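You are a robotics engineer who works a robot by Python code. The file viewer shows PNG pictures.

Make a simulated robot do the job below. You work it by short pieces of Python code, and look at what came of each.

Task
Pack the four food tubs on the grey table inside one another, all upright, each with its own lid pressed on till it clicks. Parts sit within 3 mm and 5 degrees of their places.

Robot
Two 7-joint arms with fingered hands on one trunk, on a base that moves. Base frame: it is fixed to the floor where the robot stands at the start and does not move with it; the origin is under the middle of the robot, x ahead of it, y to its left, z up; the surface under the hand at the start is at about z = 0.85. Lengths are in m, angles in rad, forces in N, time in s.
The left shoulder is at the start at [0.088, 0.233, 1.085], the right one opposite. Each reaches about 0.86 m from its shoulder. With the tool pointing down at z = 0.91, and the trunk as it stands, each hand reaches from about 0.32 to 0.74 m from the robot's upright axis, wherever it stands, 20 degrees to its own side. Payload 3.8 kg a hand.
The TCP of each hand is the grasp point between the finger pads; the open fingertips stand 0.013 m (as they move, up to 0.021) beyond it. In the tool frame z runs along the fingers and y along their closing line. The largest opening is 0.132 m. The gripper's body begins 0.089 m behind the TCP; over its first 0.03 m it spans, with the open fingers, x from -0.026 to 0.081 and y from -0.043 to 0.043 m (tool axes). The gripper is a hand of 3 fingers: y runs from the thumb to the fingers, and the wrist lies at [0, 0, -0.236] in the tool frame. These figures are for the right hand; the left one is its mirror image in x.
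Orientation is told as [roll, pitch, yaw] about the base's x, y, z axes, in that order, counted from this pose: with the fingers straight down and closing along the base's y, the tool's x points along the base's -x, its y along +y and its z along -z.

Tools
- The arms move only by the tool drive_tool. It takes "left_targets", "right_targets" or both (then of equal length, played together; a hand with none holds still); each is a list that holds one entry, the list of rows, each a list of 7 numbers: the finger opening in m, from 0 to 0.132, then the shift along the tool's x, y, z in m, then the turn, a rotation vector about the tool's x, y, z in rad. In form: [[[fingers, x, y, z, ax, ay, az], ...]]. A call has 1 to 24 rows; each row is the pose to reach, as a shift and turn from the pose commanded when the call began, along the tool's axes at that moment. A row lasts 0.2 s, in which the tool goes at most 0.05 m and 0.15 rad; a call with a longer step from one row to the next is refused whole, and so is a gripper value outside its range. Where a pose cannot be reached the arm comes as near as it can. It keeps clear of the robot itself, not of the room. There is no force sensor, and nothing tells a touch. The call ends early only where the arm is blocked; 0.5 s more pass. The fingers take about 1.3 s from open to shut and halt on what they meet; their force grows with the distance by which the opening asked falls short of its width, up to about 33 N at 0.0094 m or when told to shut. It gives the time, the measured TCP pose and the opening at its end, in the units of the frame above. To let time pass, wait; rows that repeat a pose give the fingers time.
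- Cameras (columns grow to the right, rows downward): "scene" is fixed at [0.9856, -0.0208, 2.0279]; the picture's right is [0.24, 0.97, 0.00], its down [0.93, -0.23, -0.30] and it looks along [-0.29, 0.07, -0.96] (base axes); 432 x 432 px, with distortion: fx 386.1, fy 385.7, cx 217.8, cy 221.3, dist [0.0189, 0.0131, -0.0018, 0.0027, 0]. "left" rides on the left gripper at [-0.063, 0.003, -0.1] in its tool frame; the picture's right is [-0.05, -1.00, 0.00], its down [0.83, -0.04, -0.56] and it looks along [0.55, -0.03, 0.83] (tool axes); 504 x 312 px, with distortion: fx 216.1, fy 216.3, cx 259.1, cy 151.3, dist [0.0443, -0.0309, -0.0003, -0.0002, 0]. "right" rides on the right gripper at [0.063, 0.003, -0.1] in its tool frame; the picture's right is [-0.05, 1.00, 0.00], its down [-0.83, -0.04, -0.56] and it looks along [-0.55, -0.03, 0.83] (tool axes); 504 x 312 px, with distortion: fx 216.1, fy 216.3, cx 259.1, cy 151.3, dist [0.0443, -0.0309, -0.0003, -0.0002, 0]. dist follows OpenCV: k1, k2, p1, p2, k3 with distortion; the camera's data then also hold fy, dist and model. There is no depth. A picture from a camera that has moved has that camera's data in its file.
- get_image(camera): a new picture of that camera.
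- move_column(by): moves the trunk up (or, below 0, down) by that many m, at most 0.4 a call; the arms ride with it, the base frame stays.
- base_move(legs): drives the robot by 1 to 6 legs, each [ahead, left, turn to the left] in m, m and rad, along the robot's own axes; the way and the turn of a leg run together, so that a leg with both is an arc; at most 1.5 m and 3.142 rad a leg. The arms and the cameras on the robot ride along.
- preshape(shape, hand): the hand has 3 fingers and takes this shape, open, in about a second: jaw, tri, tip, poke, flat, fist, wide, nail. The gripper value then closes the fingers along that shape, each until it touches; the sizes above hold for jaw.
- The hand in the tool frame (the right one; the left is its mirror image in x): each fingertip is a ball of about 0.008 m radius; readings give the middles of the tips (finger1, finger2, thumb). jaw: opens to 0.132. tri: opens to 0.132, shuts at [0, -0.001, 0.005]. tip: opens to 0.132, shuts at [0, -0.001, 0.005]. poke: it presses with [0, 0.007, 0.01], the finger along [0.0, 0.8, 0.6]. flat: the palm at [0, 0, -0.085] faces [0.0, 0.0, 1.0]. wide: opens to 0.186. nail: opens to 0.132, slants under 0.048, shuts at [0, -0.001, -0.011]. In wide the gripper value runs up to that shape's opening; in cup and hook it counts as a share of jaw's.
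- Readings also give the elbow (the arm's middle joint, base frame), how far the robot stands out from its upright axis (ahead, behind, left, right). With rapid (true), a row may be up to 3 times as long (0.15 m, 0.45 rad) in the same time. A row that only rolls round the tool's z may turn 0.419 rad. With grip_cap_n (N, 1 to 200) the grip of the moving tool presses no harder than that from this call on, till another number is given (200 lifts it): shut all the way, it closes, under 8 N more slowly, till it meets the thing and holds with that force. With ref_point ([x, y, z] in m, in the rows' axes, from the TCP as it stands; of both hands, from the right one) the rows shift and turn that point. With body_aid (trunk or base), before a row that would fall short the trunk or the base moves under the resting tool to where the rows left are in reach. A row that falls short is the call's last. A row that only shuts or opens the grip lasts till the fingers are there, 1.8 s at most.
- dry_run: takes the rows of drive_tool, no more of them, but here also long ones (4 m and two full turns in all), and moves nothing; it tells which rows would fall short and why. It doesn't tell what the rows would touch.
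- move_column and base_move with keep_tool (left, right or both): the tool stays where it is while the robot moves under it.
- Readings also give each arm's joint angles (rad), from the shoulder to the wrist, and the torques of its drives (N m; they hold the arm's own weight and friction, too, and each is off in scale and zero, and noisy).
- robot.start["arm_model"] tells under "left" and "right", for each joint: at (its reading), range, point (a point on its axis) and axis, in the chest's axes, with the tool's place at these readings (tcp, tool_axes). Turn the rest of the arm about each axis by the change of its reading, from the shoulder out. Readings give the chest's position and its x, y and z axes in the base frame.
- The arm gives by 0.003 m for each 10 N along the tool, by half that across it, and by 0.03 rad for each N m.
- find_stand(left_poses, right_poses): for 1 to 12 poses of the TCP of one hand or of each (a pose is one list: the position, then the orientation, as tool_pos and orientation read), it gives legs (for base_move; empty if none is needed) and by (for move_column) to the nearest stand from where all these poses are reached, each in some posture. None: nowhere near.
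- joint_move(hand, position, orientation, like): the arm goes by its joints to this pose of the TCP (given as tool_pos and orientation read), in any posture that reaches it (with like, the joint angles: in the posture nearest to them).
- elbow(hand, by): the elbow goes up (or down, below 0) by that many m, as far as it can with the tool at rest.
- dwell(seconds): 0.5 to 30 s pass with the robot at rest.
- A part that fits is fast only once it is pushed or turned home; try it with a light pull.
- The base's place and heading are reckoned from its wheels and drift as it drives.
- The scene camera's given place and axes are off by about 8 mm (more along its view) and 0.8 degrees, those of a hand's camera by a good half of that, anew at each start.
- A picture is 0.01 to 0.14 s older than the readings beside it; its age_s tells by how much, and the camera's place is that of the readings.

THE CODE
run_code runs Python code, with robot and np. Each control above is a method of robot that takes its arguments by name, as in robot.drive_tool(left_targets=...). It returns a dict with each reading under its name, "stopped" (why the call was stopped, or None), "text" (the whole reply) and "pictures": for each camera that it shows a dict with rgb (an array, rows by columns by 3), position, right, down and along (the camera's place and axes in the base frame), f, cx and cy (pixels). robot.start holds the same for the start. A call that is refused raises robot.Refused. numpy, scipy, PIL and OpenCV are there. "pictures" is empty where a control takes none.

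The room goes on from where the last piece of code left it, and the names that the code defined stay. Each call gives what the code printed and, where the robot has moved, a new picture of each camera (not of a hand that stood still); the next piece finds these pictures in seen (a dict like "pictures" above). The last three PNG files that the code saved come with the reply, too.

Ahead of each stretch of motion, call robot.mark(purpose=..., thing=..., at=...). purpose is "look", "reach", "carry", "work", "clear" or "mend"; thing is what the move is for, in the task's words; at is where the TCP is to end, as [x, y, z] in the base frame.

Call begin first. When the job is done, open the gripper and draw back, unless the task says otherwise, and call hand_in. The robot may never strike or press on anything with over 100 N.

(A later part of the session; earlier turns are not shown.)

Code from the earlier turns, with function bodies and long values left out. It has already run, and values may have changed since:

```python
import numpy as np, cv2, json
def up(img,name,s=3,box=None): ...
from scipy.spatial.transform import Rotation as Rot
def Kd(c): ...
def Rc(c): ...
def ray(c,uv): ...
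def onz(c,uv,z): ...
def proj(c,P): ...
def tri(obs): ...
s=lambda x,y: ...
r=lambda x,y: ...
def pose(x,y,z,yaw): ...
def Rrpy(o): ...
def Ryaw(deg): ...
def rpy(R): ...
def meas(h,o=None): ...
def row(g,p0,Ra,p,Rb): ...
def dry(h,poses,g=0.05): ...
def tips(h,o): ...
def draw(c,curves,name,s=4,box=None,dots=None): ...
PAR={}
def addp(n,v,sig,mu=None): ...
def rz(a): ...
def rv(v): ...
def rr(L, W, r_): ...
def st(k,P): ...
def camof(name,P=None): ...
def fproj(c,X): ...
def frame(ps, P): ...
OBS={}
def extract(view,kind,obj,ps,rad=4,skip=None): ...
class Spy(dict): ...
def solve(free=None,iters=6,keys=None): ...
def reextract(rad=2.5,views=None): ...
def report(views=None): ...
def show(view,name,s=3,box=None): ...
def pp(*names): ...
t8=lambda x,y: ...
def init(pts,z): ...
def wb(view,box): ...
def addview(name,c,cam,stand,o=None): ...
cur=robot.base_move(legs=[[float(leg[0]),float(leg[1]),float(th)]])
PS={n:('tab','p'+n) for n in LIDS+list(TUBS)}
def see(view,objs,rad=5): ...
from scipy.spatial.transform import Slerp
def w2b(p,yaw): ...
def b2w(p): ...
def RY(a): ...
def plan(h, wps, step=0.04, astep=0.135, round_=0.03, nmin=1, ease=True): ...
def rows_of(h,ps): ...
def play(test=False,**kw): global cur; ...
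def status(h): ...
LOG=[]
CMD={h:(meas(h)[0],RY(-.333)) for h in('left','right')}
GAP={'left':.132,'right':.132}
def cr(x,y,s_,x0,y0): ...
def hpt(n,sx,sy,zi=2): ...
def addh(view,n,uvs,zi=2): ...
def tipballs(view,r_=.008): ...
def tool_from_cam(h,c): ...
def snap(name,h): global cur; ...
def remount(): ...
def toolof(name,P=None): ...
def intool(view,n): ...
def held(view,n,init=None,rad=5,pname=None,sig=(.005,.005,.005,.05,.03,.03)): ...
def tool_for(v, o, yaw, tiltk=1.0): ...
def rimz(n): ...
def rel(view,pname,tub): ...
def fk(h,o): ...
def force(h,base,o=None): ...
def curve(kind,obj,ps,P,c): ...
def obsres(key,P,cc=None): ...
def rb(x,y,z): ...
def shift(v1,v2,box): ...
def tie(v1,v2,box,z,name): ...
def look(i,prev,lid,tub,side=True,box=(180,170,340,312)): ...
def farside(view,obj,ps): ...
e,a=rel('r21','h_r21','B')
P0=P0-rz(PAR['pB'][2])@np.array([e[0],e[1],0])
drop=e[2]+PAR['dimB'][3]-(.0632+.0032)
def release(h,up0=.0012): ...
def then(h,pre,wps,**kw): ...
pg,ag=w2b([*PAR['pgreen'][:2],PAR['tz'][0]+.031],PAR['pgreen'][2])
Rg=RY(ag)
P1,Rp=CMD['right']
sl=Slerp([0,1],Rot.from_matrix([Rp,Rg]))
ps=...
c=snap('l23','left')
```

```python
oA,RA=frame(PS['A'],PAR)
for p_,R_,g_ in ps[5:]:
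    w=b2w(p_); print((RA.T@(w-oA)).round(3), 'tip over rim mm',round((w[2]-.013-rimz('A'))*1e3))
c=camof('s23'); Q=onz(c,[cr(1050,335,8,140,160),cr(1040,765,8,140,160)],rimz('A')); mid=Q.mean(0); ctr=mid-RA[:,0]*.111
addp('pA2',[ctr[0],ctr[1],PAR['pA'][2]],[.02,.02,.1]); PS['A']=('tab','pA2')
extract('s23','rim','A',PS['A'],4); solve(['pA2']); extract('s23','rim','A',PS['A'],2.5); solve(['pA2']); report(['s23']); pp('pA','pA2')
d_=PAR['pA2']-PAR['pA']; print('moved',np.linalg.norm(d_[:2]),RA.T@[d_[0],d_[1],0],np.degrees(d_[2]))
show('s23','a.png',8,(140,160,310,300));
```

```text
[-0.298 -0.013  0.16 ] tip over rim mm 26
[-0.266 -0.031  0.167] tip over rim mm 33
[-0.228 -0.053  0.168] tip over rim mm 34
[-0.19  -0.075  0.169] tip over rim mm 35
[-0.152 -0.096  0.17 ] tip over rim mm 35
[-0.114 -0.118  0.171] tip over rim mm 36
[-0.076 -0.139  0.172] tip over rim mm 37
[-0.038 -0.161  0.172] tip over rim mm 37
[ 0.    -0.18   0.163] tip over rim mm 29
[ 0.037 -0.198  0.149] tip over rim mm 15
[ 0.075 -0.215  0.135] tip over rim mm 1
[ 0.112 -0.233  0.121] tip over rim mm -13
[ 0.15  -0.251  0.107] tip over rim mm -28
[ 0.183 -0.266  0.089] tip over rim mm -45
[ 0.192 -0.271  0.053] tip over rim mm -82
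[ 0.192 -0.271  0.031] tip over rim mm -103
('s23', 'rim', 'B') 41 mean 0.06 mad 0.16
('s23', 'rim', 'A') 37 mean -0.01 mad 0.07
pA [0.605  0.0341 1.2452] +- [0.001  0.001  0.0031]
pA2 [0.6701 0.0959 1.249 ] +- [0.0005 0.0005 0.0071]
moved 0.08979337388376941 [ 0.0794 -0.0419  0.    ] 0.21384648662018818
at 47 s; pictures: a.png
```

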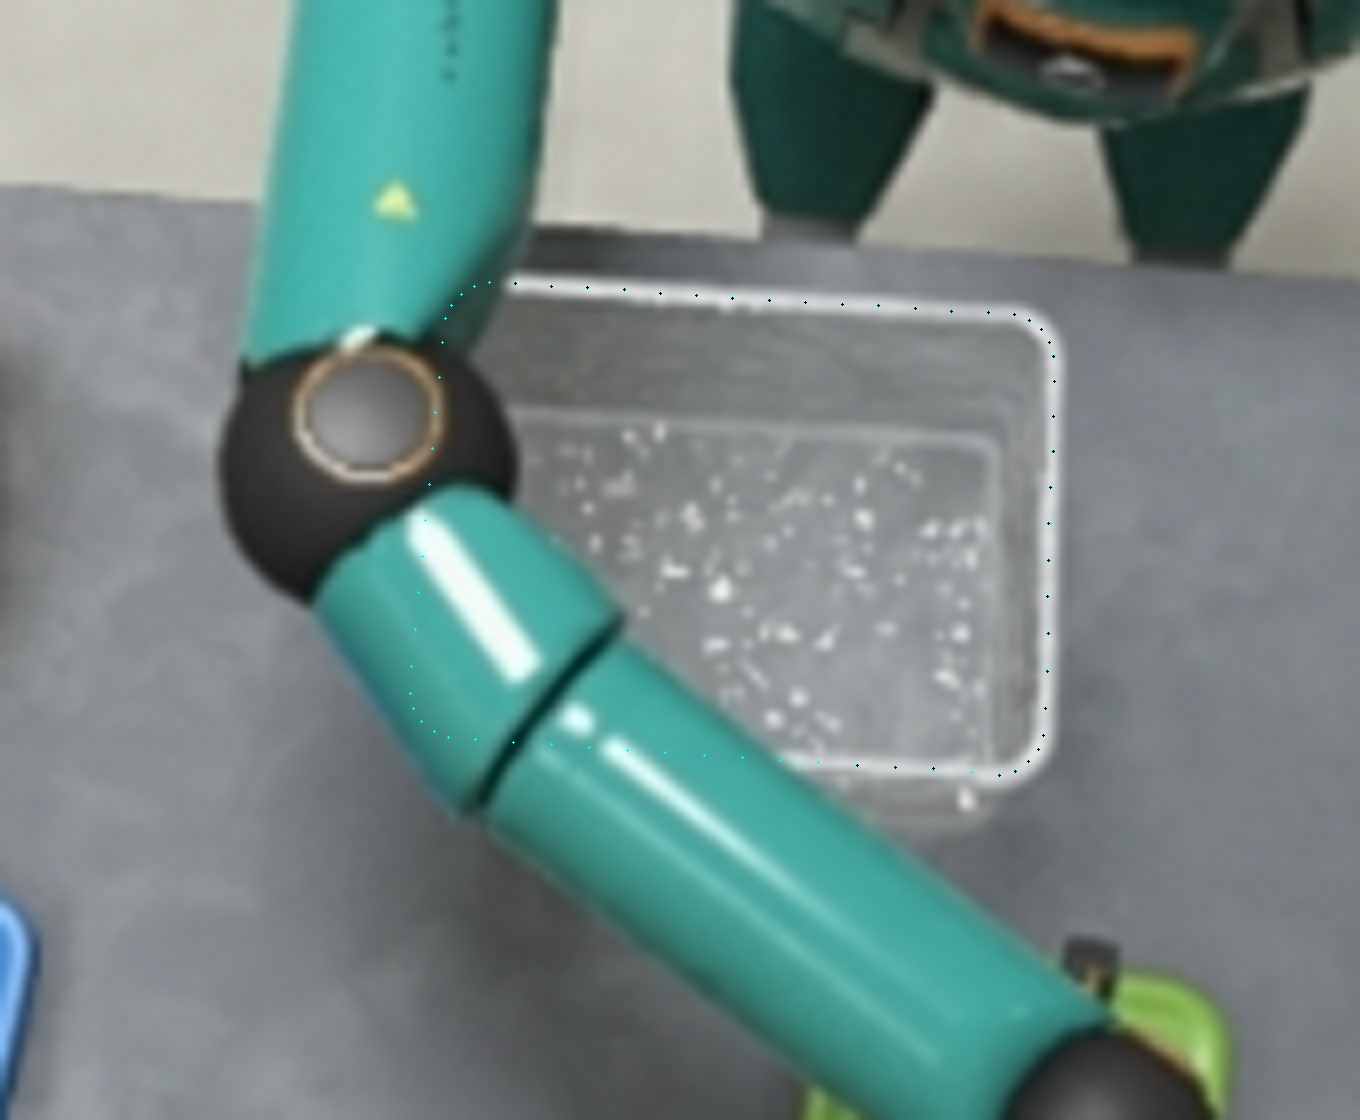

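```python
addp('yel_in',[*PAR['pB'][:2],rimz('B')-.0289,PAR['pB'][2],0,0],[.005,.005,.0005,.05,.003,.003])
psy=('free','yel_in'); extract('s23','lid','yellow',psy,3,farside('s23','yellow',psy)); solve(); reextract(2.5,['s23','r23']); solve(); report(['s23','r23'])
print('yellow in B mm',(rz(PAR['pB'][2]).T@(PAR['yel_in'][:3]-[*PAR['pB'][:2],rimz('B')]))*1e3,np.degrees(PAR['yel_in'][3]-PAR['pB'][2]))
t,a=intool('r23','green'); print(t,a)
p0,Ra=CMD['right']; p=p0+Ra@np.array([t[0]*.8,t[1]+.0005,t[2]-.022])
play(right=[(p,Ra,.024),(p,Ra,.024),(p,Ra,0.)])
c=snap('r24','right'); t,_=intool('r24','green'); print(t); held('r24','green',[*t,0,0,0])
pB_,_=w2b([*PAR['pB'][:2],.966],0)
robot.mark(purpose='carry',thing='green lid',at=[float(v) for v in pB_])
play(right=[(p+[0,0,dz],Ra,0.) for dz in (.007,.02,.04)])
c=snap('r25','right'); held('r25','green',PAR['h_r24']); show('r25','a.png',3);
```

```text
('r23', 'lid', 'green') 33 mean -0.05 mad 0.09
('s23', 'rim', 'B') 41 mean 0.05 mad 0.12
('s23', 'rim', 'A') 37 mean -0.01 mad 0.07
('s23', 'lid', 'yellow') 38 mean -0.05 mad 0.09
yellow in B mm [ -0.7319   2.19   -28.7717] 0.6623863823860456
[ 0.0013 -0.0007  0.0292] [ 0.0888 -0.027   0.2997]
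right t 48.1 pos [0.919  0.1262 0.8763] rpy deg [ -0.11  -0.11 -24.52] err mm [ 0.7 -0.8  0.4] deg [-0.15 -0.06  0.11] gap 0.0189
   tips [[0.0125, 0.0129, 0.003], [-0.012, 0.0125, 0.0032], [0.0001, -0.0119, 0.0011]] q [2.086, 0.585, -1.396, 1.129, 1.695, -1.546, -0.48] tau [18.12, 6.05, 5.1, -0.16, 0.26, -0.19, 0.03]
[ 0.0001 -0.0004  0.0232]
r24 green in hand mm [ 0.5 -0.1 22.9] yaw,rx,ry deg [-0.13 -0.07  0.17] n 32 mad 0.08 sd [1.  0.2 0.2] [0.2  0.24 0.28]
right t 49.1 pos [0.919  0.1272 0.9166] rpy deg [ -0.11  -0.11 -24.52] err mm [0.7 0.2 0.7] deg [-0.15 -0.06  0.11] gap 0.0181
   tips [[0.0125, 0.0129, 0.003], [-0.012, 0.0125, 0.0032], [0.0001, -0.0119, 0.0011]] q [2.14, 0.588, -1.361, 1.103, 1.717, -1.616, -0.49] tau [18.85, 5.06, 5.8, -0.54, 0.24, -0.26, 0.04]
r25 green in hand mm [ 0.6 -0.9 23.1] yaw,rx,ry deg [-0.15 -2.55  0.09] n 32 mad 0.06 sd [1.  0.2 0.2] [0.2  0.24 0.29]
at 49 s; pictures: scene, right, a.png
```

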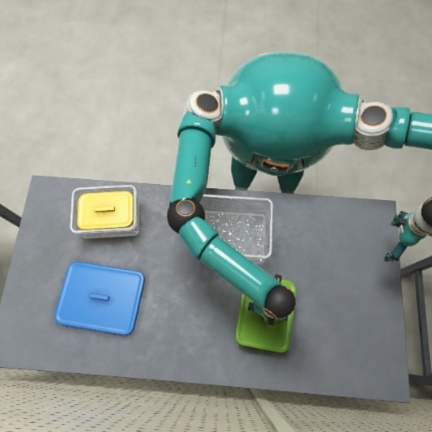

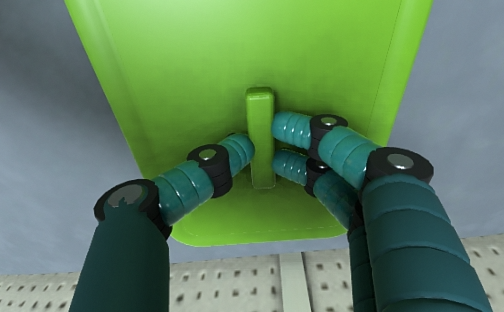

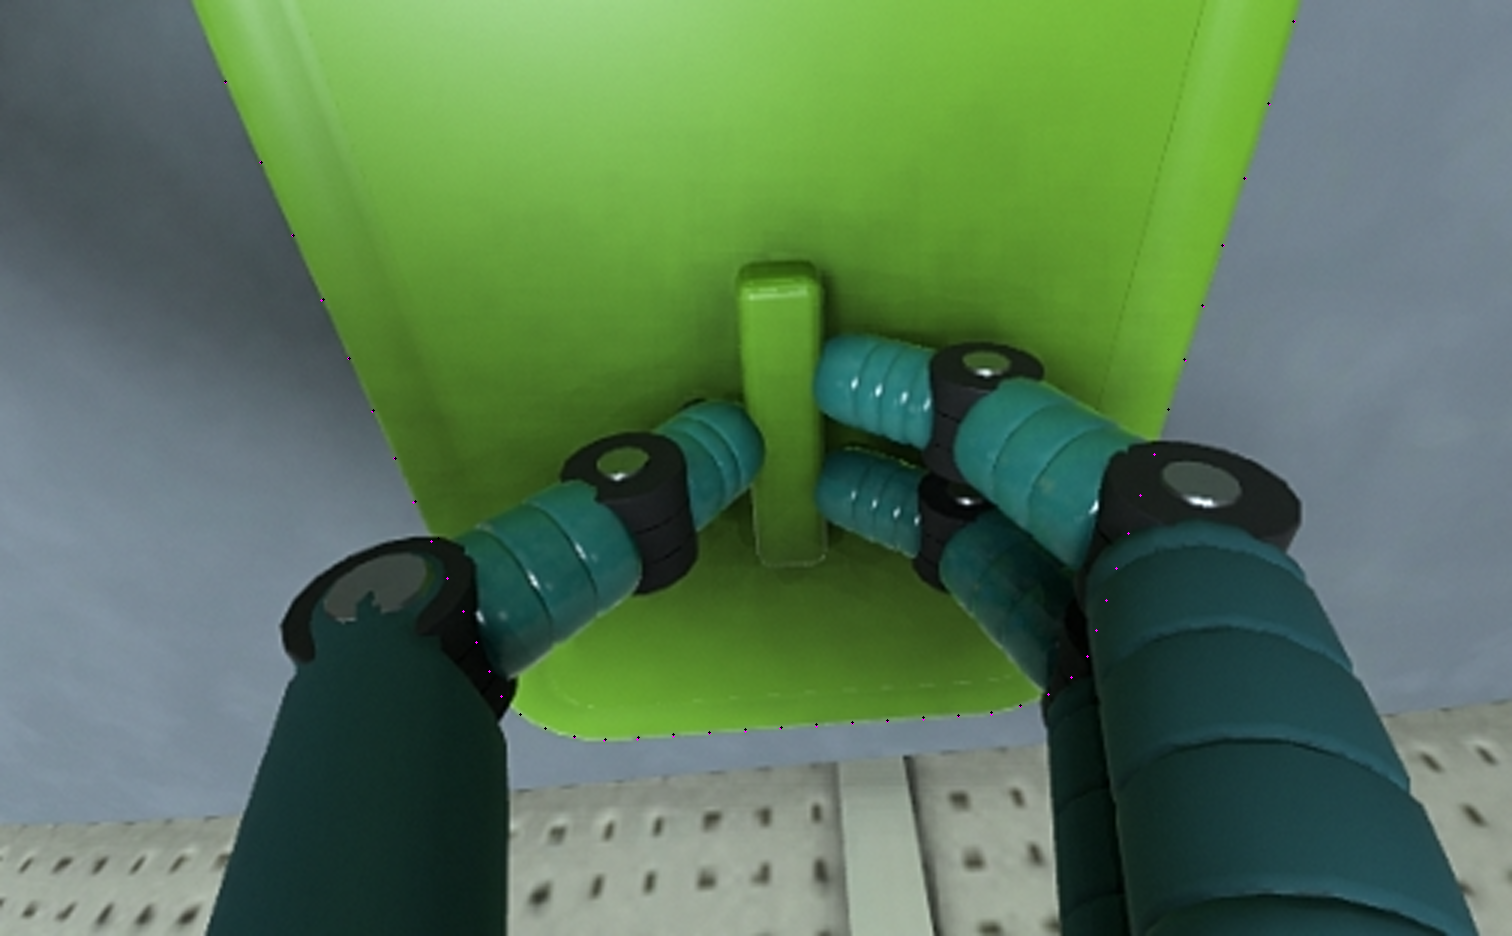

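```python
addview('s25',robot.get_image(camera='scene')['pictures']['scene'],'scene',1); c=camof('s25')
o,R=frame(psy,PAR); hh=PAR['handle']; Hx=np.array([o+R@[sx*hh[0]/2,sy*hh[1]/2,hh[2]] for sx in(1,-1) for sy in(1,-1)])
draw(c,[curve('lid','yellow',psy,PAR,c)[0],Hx,curve('rim','B',PS['B'],PAR,c)[0]],'a.png',16,(65,180,145,245))
o,R=frame(('tab','pyellow'),PAR); c0=camof('s0'); Hx=np.array([o+R@[sx*hh[0]/2,sy*hh[1]/2,hh[2]] for sx in(1,-1) for sy in(1,-1)])
draw(c0,[curve('lid','yellow',('tab','pyellow'),PAR,c0)[0],Hx],'b.png',16,(148,260,228,325))
for vw in('s23','s25'):
    extract(vw,'lid','yellow',psy,2.5); k=(vw,'lid','yellow'); r_=obsres(k,PAR); ii=OBS[k]['i']
    print(vw,[np.round(np.median(r_[(ii>=a)&(ii<b)]),2) if ((ii>=a)&(ii<b)).any() else None for a,b in[(0,14),(19,29),(34,48),(53,63)]]); del OBS[k]
extract('s25','rim','A',PS['A'],3); report(['s25'])
```

```text
s23 [np.float64(0.56), np.float64(-0.53), np.float64(0.01), np.float64(-0.08)]
s25 [np.float64(0.59), np.float64(-0.56), np.float64(-0.03), np.float64(-0.09)]
('s25', 'rim', 'A') 36 mean -0.01 mad 0.06
at 49 s; pictures: a.png, b.png
```

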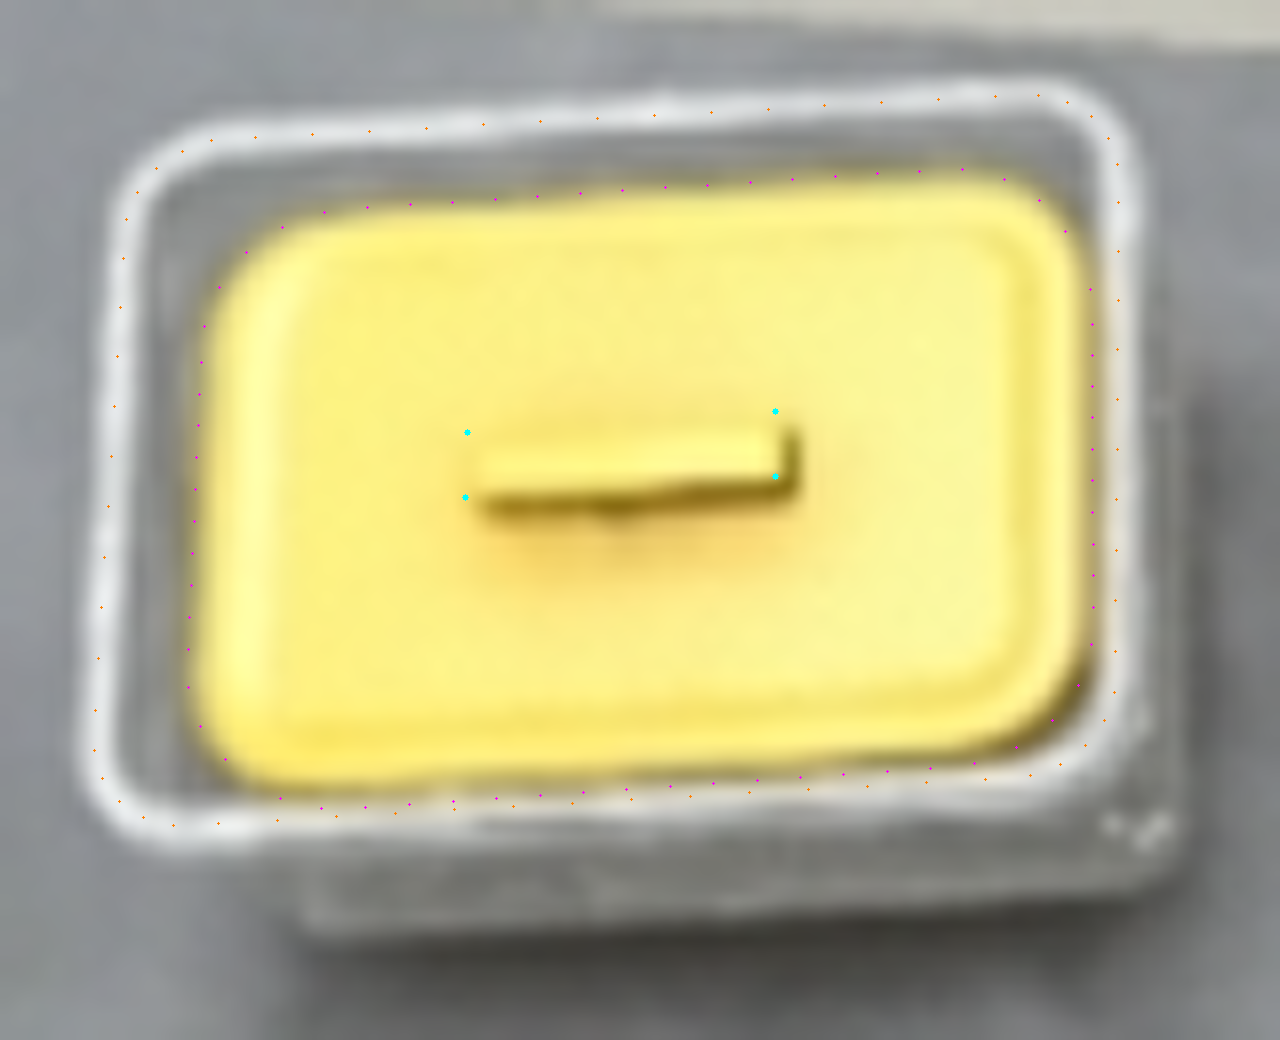

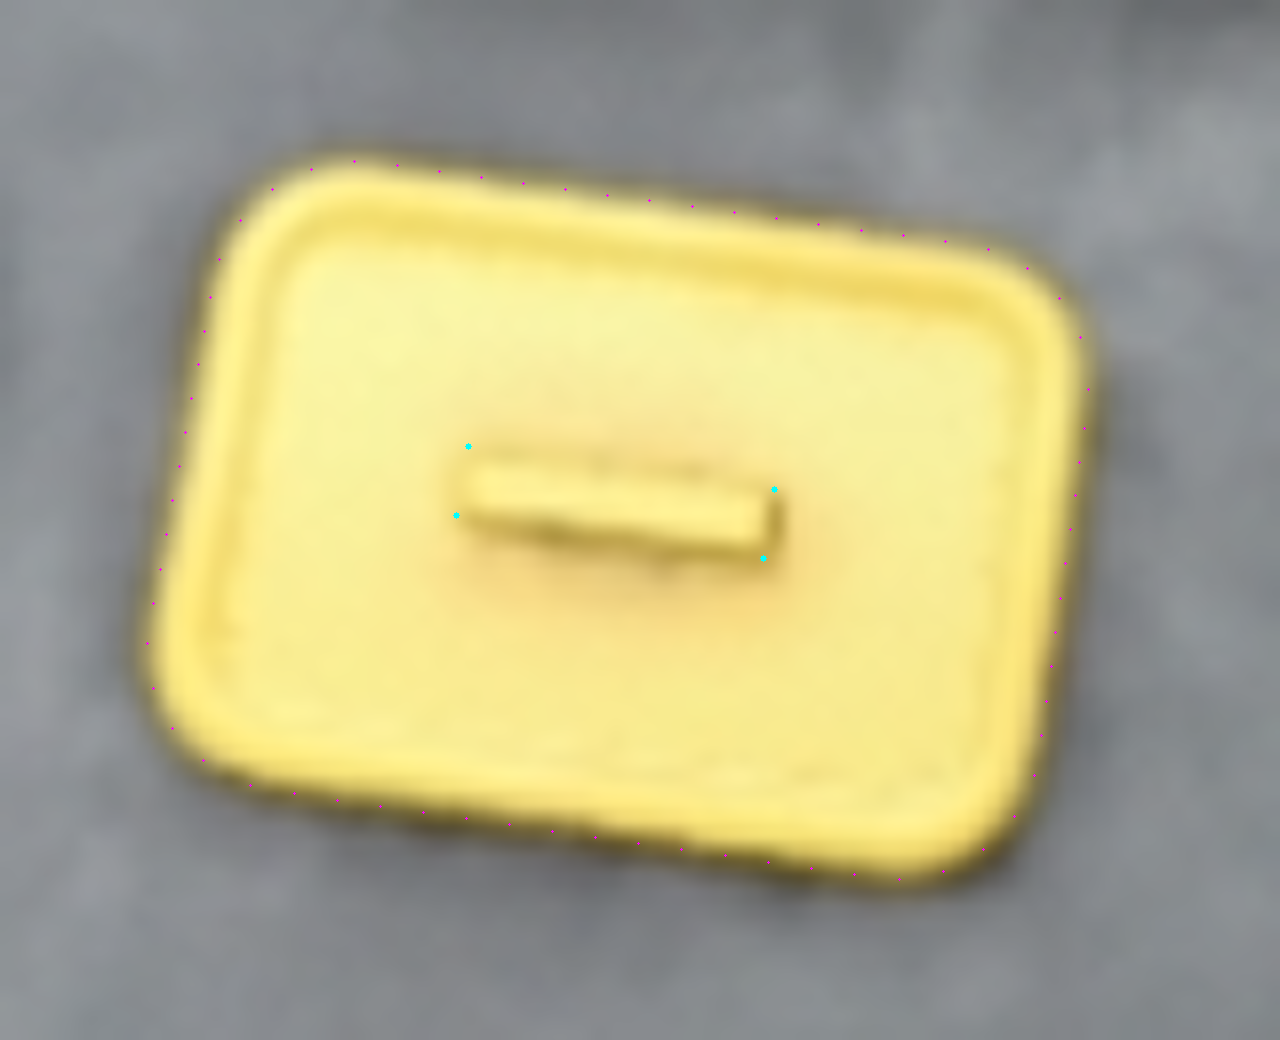

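```python
v=PAR['h_r25']; p,R=tool_for(v,[*PAR['pB'][:2],rimz('B')+.011],PAR['pB'][2]-np.pi); print(p,np.degrees(rpy(R)))
p0,Ra=CMD['right']; sl=Slerp([0,1],Rot.from_matrix([Ra,R]))
ps=plan('right',[(rb(.595,-.07,1.04),sl(.1).as_matrix(),0.),(rb(.53,-.32,1.045),sl(.6).as_matrix(),0.),(p+[.01,0,.035],R,0.),(p,R,0.)],step=.04,round_=.04); print(len(ps)); play(right=ps,test=True)
play(right=ps)
c=snap('r26','right'); held('r26','green',v); see('r26',['blue'],4)
addview('s26',robot.get_image(camera='scene')['pictures']['scene'],'scene',1); psg=('hand','h_r26','r26'); extract('s26','lid','green',psg,3)
def rel(view,pname,tub):
    o,R=frame(('hand',pname,view),PAR); ot,Rt=frame(PS[tub],PAR); e=Rt.T@(o-ot); e[2]-=PAR['dim'+tub][3]
    if (Rt.T@R)[0,0]<0: R=R@rz(np.pi)
    a=np.degrees(Rot.from_matrix(Rt.T@R).as_euler('xyz')); print('lid in tub frame mm',(e*1e3).round(1),'deg',a.round(2)); return e,a
rel('r26','h_r26','B'); show('r26','a.png',3); show('s26','b.png',12,(55,165,155,250));
```

```text
[ 0.5128 -0.2641  0.9814] [   2.5529   -0.0947 -100.6142]
19
every row is in reach
right t 53.4 pos [ 0.5121 -0.2629  0.9802] rpy deg [   2.64   -0.06 -100.61] err mm [-0.7  1.2 -1.2] deg [ 0.02 -0.09  0.  ] gap 0.0178
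   tips [[0.0125, 0.0129, 0.003], [-0.012, 0.0125, 0.0032], [0.0001, -0.0119, 0.0011]] q [2.096, 2.258, -1.454, 1.969, 1.885, -1.665, 0.042] tau [1.83, -0.66, 6.06, -1.31, 0.21, -0.17, 0.0]
r26 green in hand mm [ 0.3 -0.7 23.2] yaw,rx,ry deg [-0.06 -2.62  0.04] n 27 mad 0.07 sd [2.2 0.3 0.5] [0.38 0.24 0.56]
lid in tub frame mm [0.7 0.4 9.7] deg [-0.06 -0.04  0.04]
at 53 s; pictures: scene, right, a.png, b.png
```

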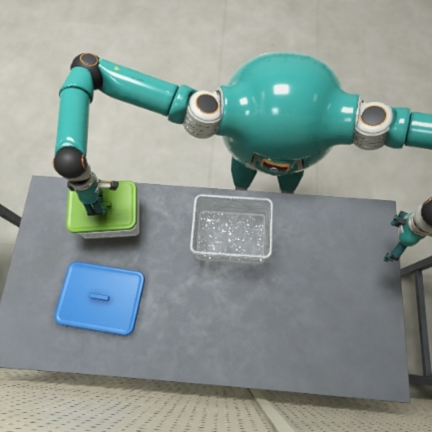

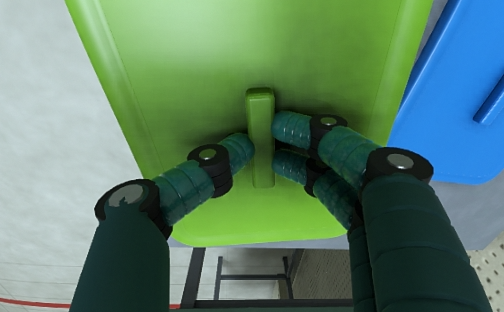

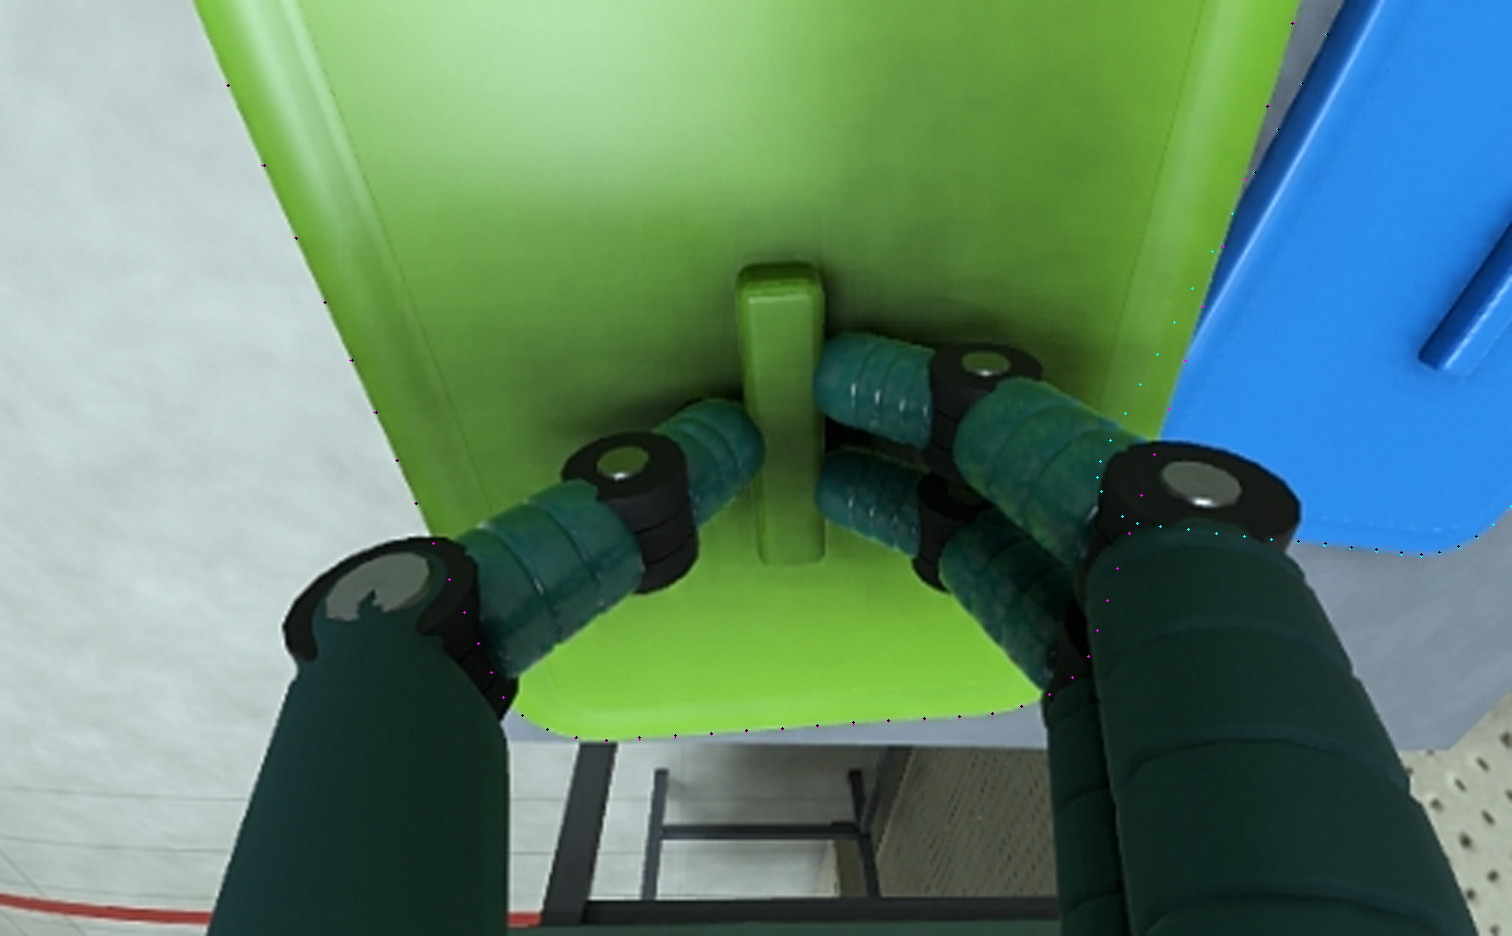

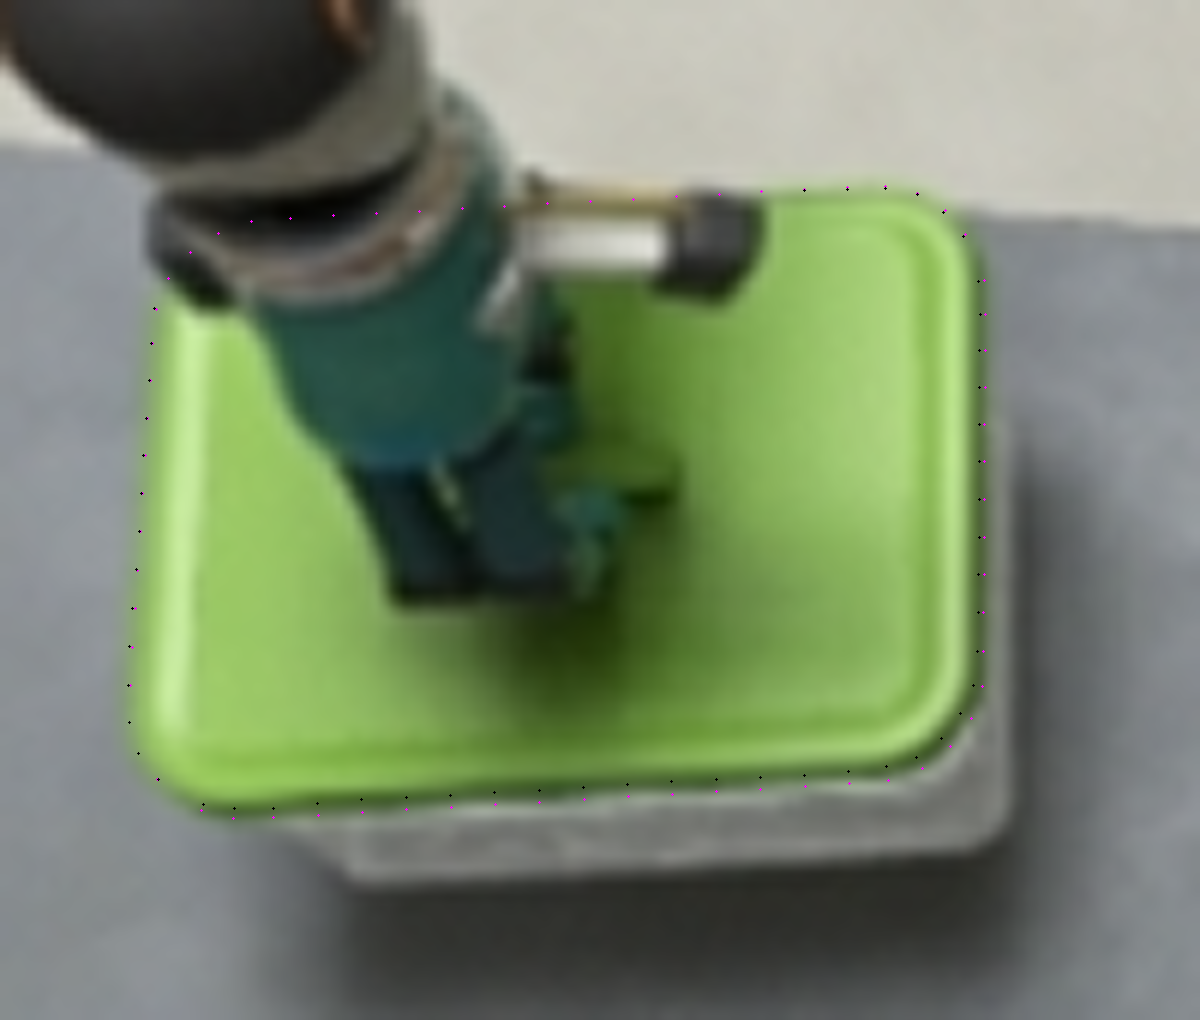

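```python
OBS[('s26','lid','green')]['skip']=farside('s26','green',psg); reextract(2.5,['s26','r26']); see('s26',['A'],3); solve(); report(['s26','r26']); e,a=rel('r26','h_r26','B')
base=cur; P0,Rp=CMD['right']; P0=P0-rz(PAR['pB'][2])@np.array([e[0],e[1],0])*.8
robot.mark(purpose='work',thing='green lid',at=[float(v) for v in P0-[0,0,.016]])
play(right=[(P0-[0,0,dz],Rp,0.) for dz in (.003,.009,.014,.019,.023)])
look(27,26,'green','B',False)
```

```text
('r26', 'lid', 'green') 27 mean 0.03 mad 0.09
('r26', 'lid', 'blue') 14 mean -0.03 mad 0.07
('s26', 'lid', 'green') 22 mean -0.02 mad 0.09
('s26', 'rim', 'A') 67 mean -0.02 mad 0.08
lid in tub frame mm [-0.1  0.6  9.6] deg [-0.04 -0.23 -0.1 ]
right t 54.8 pos [ 0.5124 -0.2643  0.9651] rpy deg [   2.69   -0.17 -100.67] err mm [-0.9 -0.2  6.7] deg [-0.1  -0.12 -0.05] gap 0.0181
   tips [[0.0125, 0.0129, 0.003], [-0.012, 0.0125, 0.0032], [0.0001, -0.0119, 0.0011]] q [2.07, 2.262, -1.487, 1.984, 1.869, -1.607, 0.038] tau [-1.97, -1.17, 0.28, 0.36, 0.63, 0.04, 0.04]
r27 green in hand mm [ 0.  -0.5 22.7] yaw,rx,ry deg [-0.12 -2.89  0.22] n 28 mad 0.07 sd [1.6 0.2 0.3] [0.29 0.23 0.43]
lid in tub frame mm [-0.  -0.7 -6.3] deg [ 0.12 -0.08 -0.06]
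F [-1.294  -1.0027 18.3738]
at 55 s; pictures: scene, right
```

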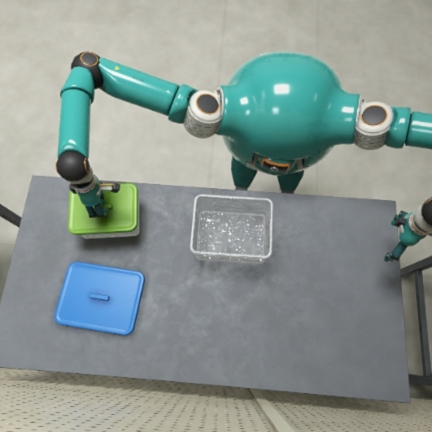

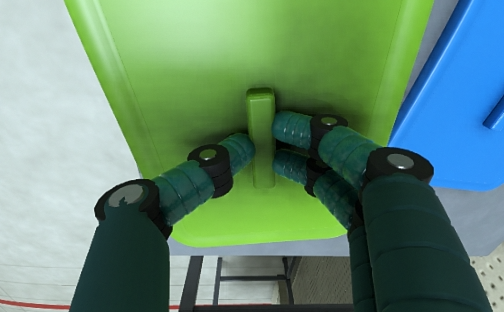

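```python
P1,Rp=CMD['right']
play(right=[(P1+[0,0,-.0045],Rp,0.),(P1+[0,0,-.009],Rp,0.)])
look(28,27,'green','B',False)
P2,Rp=CMD['right']; top=P1+[0,0,.007]
play(right=[((P2+top)/2,Rp,0.),(top,Rp,0.)]+[(top+[0,0,dz],Rp,0.) for dz in (.004,.011,.02,.03)])
look(29,28,'green','B',False)
c=robot.get_image(camera='scene')['pictures']['scene']; up(c['rgb'],'a.png',12,(55,165,155,250))
```

```text
right t 55.4 pos [ 0.5121 -0.2631  0.9633] rpy deg [   3.15   -0.34 -100.61] err mm [-1.2  1.  13.9] deg [-0.36 -0.54  0.01] gap 0.0186
   tips [[0.0125, 0.0129, 0.003], [-0.012, 0.0125, 0.0032], [0.0001, -0.0119, 0.0011]] q [2.065, 2.264, -1.489, 1.986, 1.868, -1.595, 0.038] tau [-4.97, -3.35, -4.49, 3.0, 0.88, 1.04, -0.01]
r28 green in hand mm [ 0.2 -0.5 22.4] yaw,rx,ry deg [-0.03 -3.16  0.29] n 28 mad 0.07 sd [1.6 0.2 0.3] [0.29 0.23 0.43]
lid in tub frame mm [ 0.8 -1.2 -6.6] deg [ 0.08  0.04 -0.09]
F [-6.5015 -1.4214 36.8275]
right t 57.0 pos [ 0.5127 -0.2627  0.9956] rpy deg [   2.69    0.   -100.55] err mm [-0.6  1.4  0.2] deg [ 0.07 -0.16  0.06] gap 0.0174
   tips [[0.0125, 0.0129, 0.003], [-0.0118, 0.0135, 0.0039], [0.0001, -0.0119, 0.0011]] q [2.112, 2.246, -1.415, 1.944, 1.897, -1.714, 0.045] tau [2.52, -0.23, 6.14, -1.66, 0.27, -0.08, 0.07]
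r29 green in hand mm [ 0.  -0.5 23. ] yaw,rx,ry deg [-0.2  -3.11  0.3 ] n 25 mad 0.07 sd [2.3 1.9 2.1] [0.86 0.55 1.28]
lid in tub frame mm [ 0.9 -1.6 24.4] deg [ 0.38 -0.28 -0.14]
F [-0.0922 -0.0174 -1.4773]
at 57 s; pictures: scene, right, a.png
```

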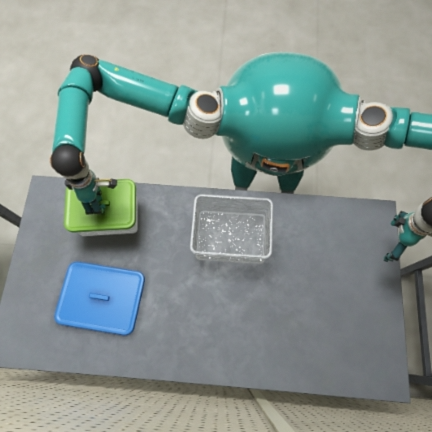

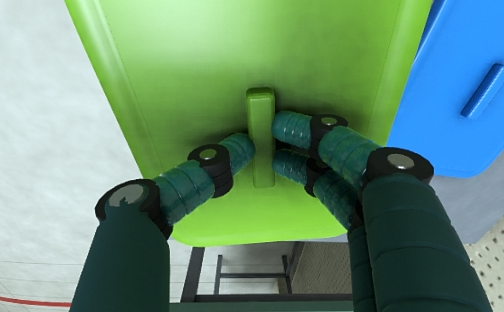

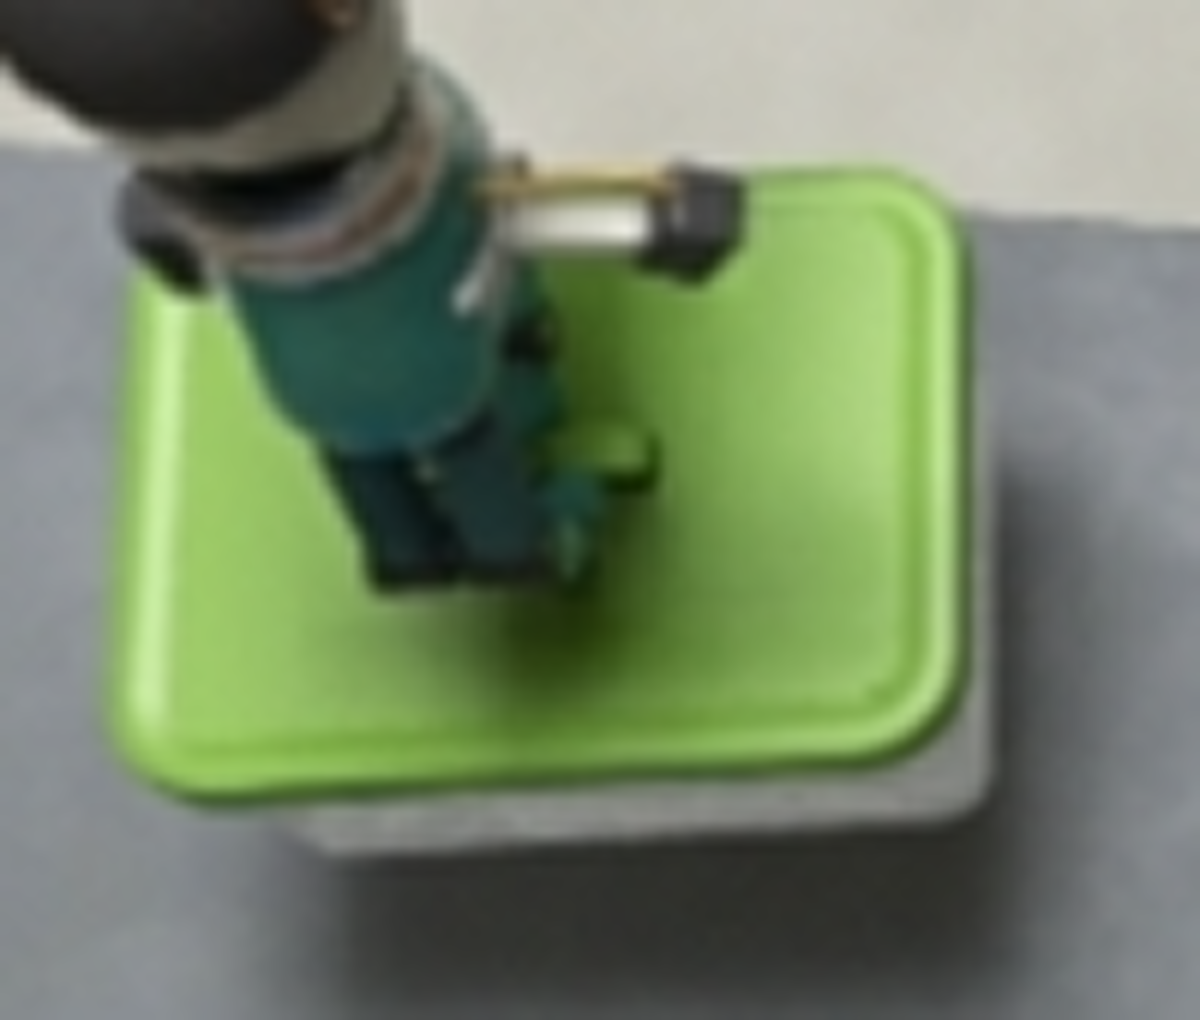

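```python
v=PAR['h_r29']; oA=frame(PS['A'],PAR)[0]; p,R=tool_for(v,[*oA[:2],rimz('A')+.089+.014],PAR['pA2'][2]-np.pi); print(p,np.degrees(rpy(R)))
p0,Ra=CMD['right']; sl=Slerp([0,1],Rot.from_matrix([Ra,R]))
ps=plan('right',[(rb(.35,-.44,1.112),sl(.2).as_matrix(),0.),(rb(.372,-.19,1.112),sl(.9).as_matrix(),0.),(p,R,0.)],step=.03,round_=.04); print(len(ps))
print(np.array([[*(rz(-cur['robot x, y, heading'][2])@(q[0]-rb(0,0,0)))] for q in ps]).round(3).T)
play(right=ps,test=True); play(right=ps+[(p-[0,0,.133],R,0)],test=True)
```

```text
[0.6662 0.0923 1.0997] [   3.1058   -0.3033 -107.9485]
17
[[ 0.343  0.345  0.346  0.348  0.35   0.352  0.354  0.356  0.359  0.361  0.364  0.366  0.369  0.371  0.372  0.372  0.371]
 [-0.506 -0.491 -0.476 -0.461 -0.444 -0.422 -0.394 -0.366 -0.338 -0.31  -0.282 -0.253 -0.225 -0.197 -0.169 -0.141 -0.127]
 [ 1.007  1.031  1.055  1.079  1.1    1.11   1.112  1.112  1.112  1.112  1.112  1.112  1.112  1.111  1.108  1.102  1.1  ]]
every row is in reach
every row is in reach
at 57 s; pictures: scene
```

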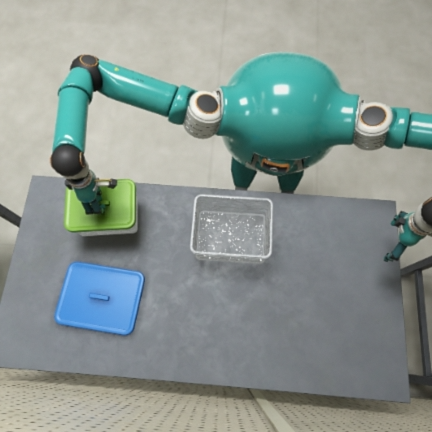

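```python
robot.mark(purpose='carry',thing='third tub with its green lid',at=[float(p[0]),float(p[1]),.968])
play(right=ps)
c=snap('r30','right'); held('r30','green',v); rel('r30','h_r30','A')
addview('s30',robot.get_image(camera='scene')['pictures']['scene'],'scene',1); psg=('hand','h_r30','r30'); extract('s30','lid','green',psg,3,farside('s30','green',psg)); see('s30',['A'],3)
solve(); report(['s30','r30']); e,a=rel('r30','h_r30','A')
show('r30','a.png',3); show('s30','b.png',11,(175,175,290,275)); c=snap('l30','left'); up(c['rgb'],'c.png',3)
```

```text
right t 61.7 pos [0.6665 0.0922 1.0982] rpy deg [   3.09   -0.34 -107.95] err mm [ 0.3 -0.1 -1.5] deg [-0.03  0.02  0.  ] gap 0.0175
   tips [[0.012, 0.0132, 0.0041], [-0.0118, 0.0135, 0.0039], [0.0001, -0.0119, 0.0011]] q [-0.344, 2.562, 1.534, 1.855, 2.274, -1.679, 1.229] tau [10.78, -0.08, 5.12, -2.93, 0.04, 0.01, -0.01]
r30 green in hand mm [ 0.  -0.7 23.2] yaw,rx,ry deg [-0.14 -3.37  0.25] n 27 mad 0.05 sd [1.  0.3 0.2] [0.2  0.34 0.3 ]
lid in tub frame mm [ -1.2  -1.4 101.2] deg [ 0.11  0.1  -0.05]
('r30', 'lid', 'green') 27 mean 0.01 mad 0.07
('s30', 'lid', 'green') 35 mean -0.08 mad 0.10
('s30', 'rim', 'A') 28 mean -0.06 mad 0.08
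lid in tub frame mm [ -0.6  -1.2 101.4] deg [0.09 0.16 0.01]
at 62 s; pictures: scene, right, a.png, b.png, c.png
```

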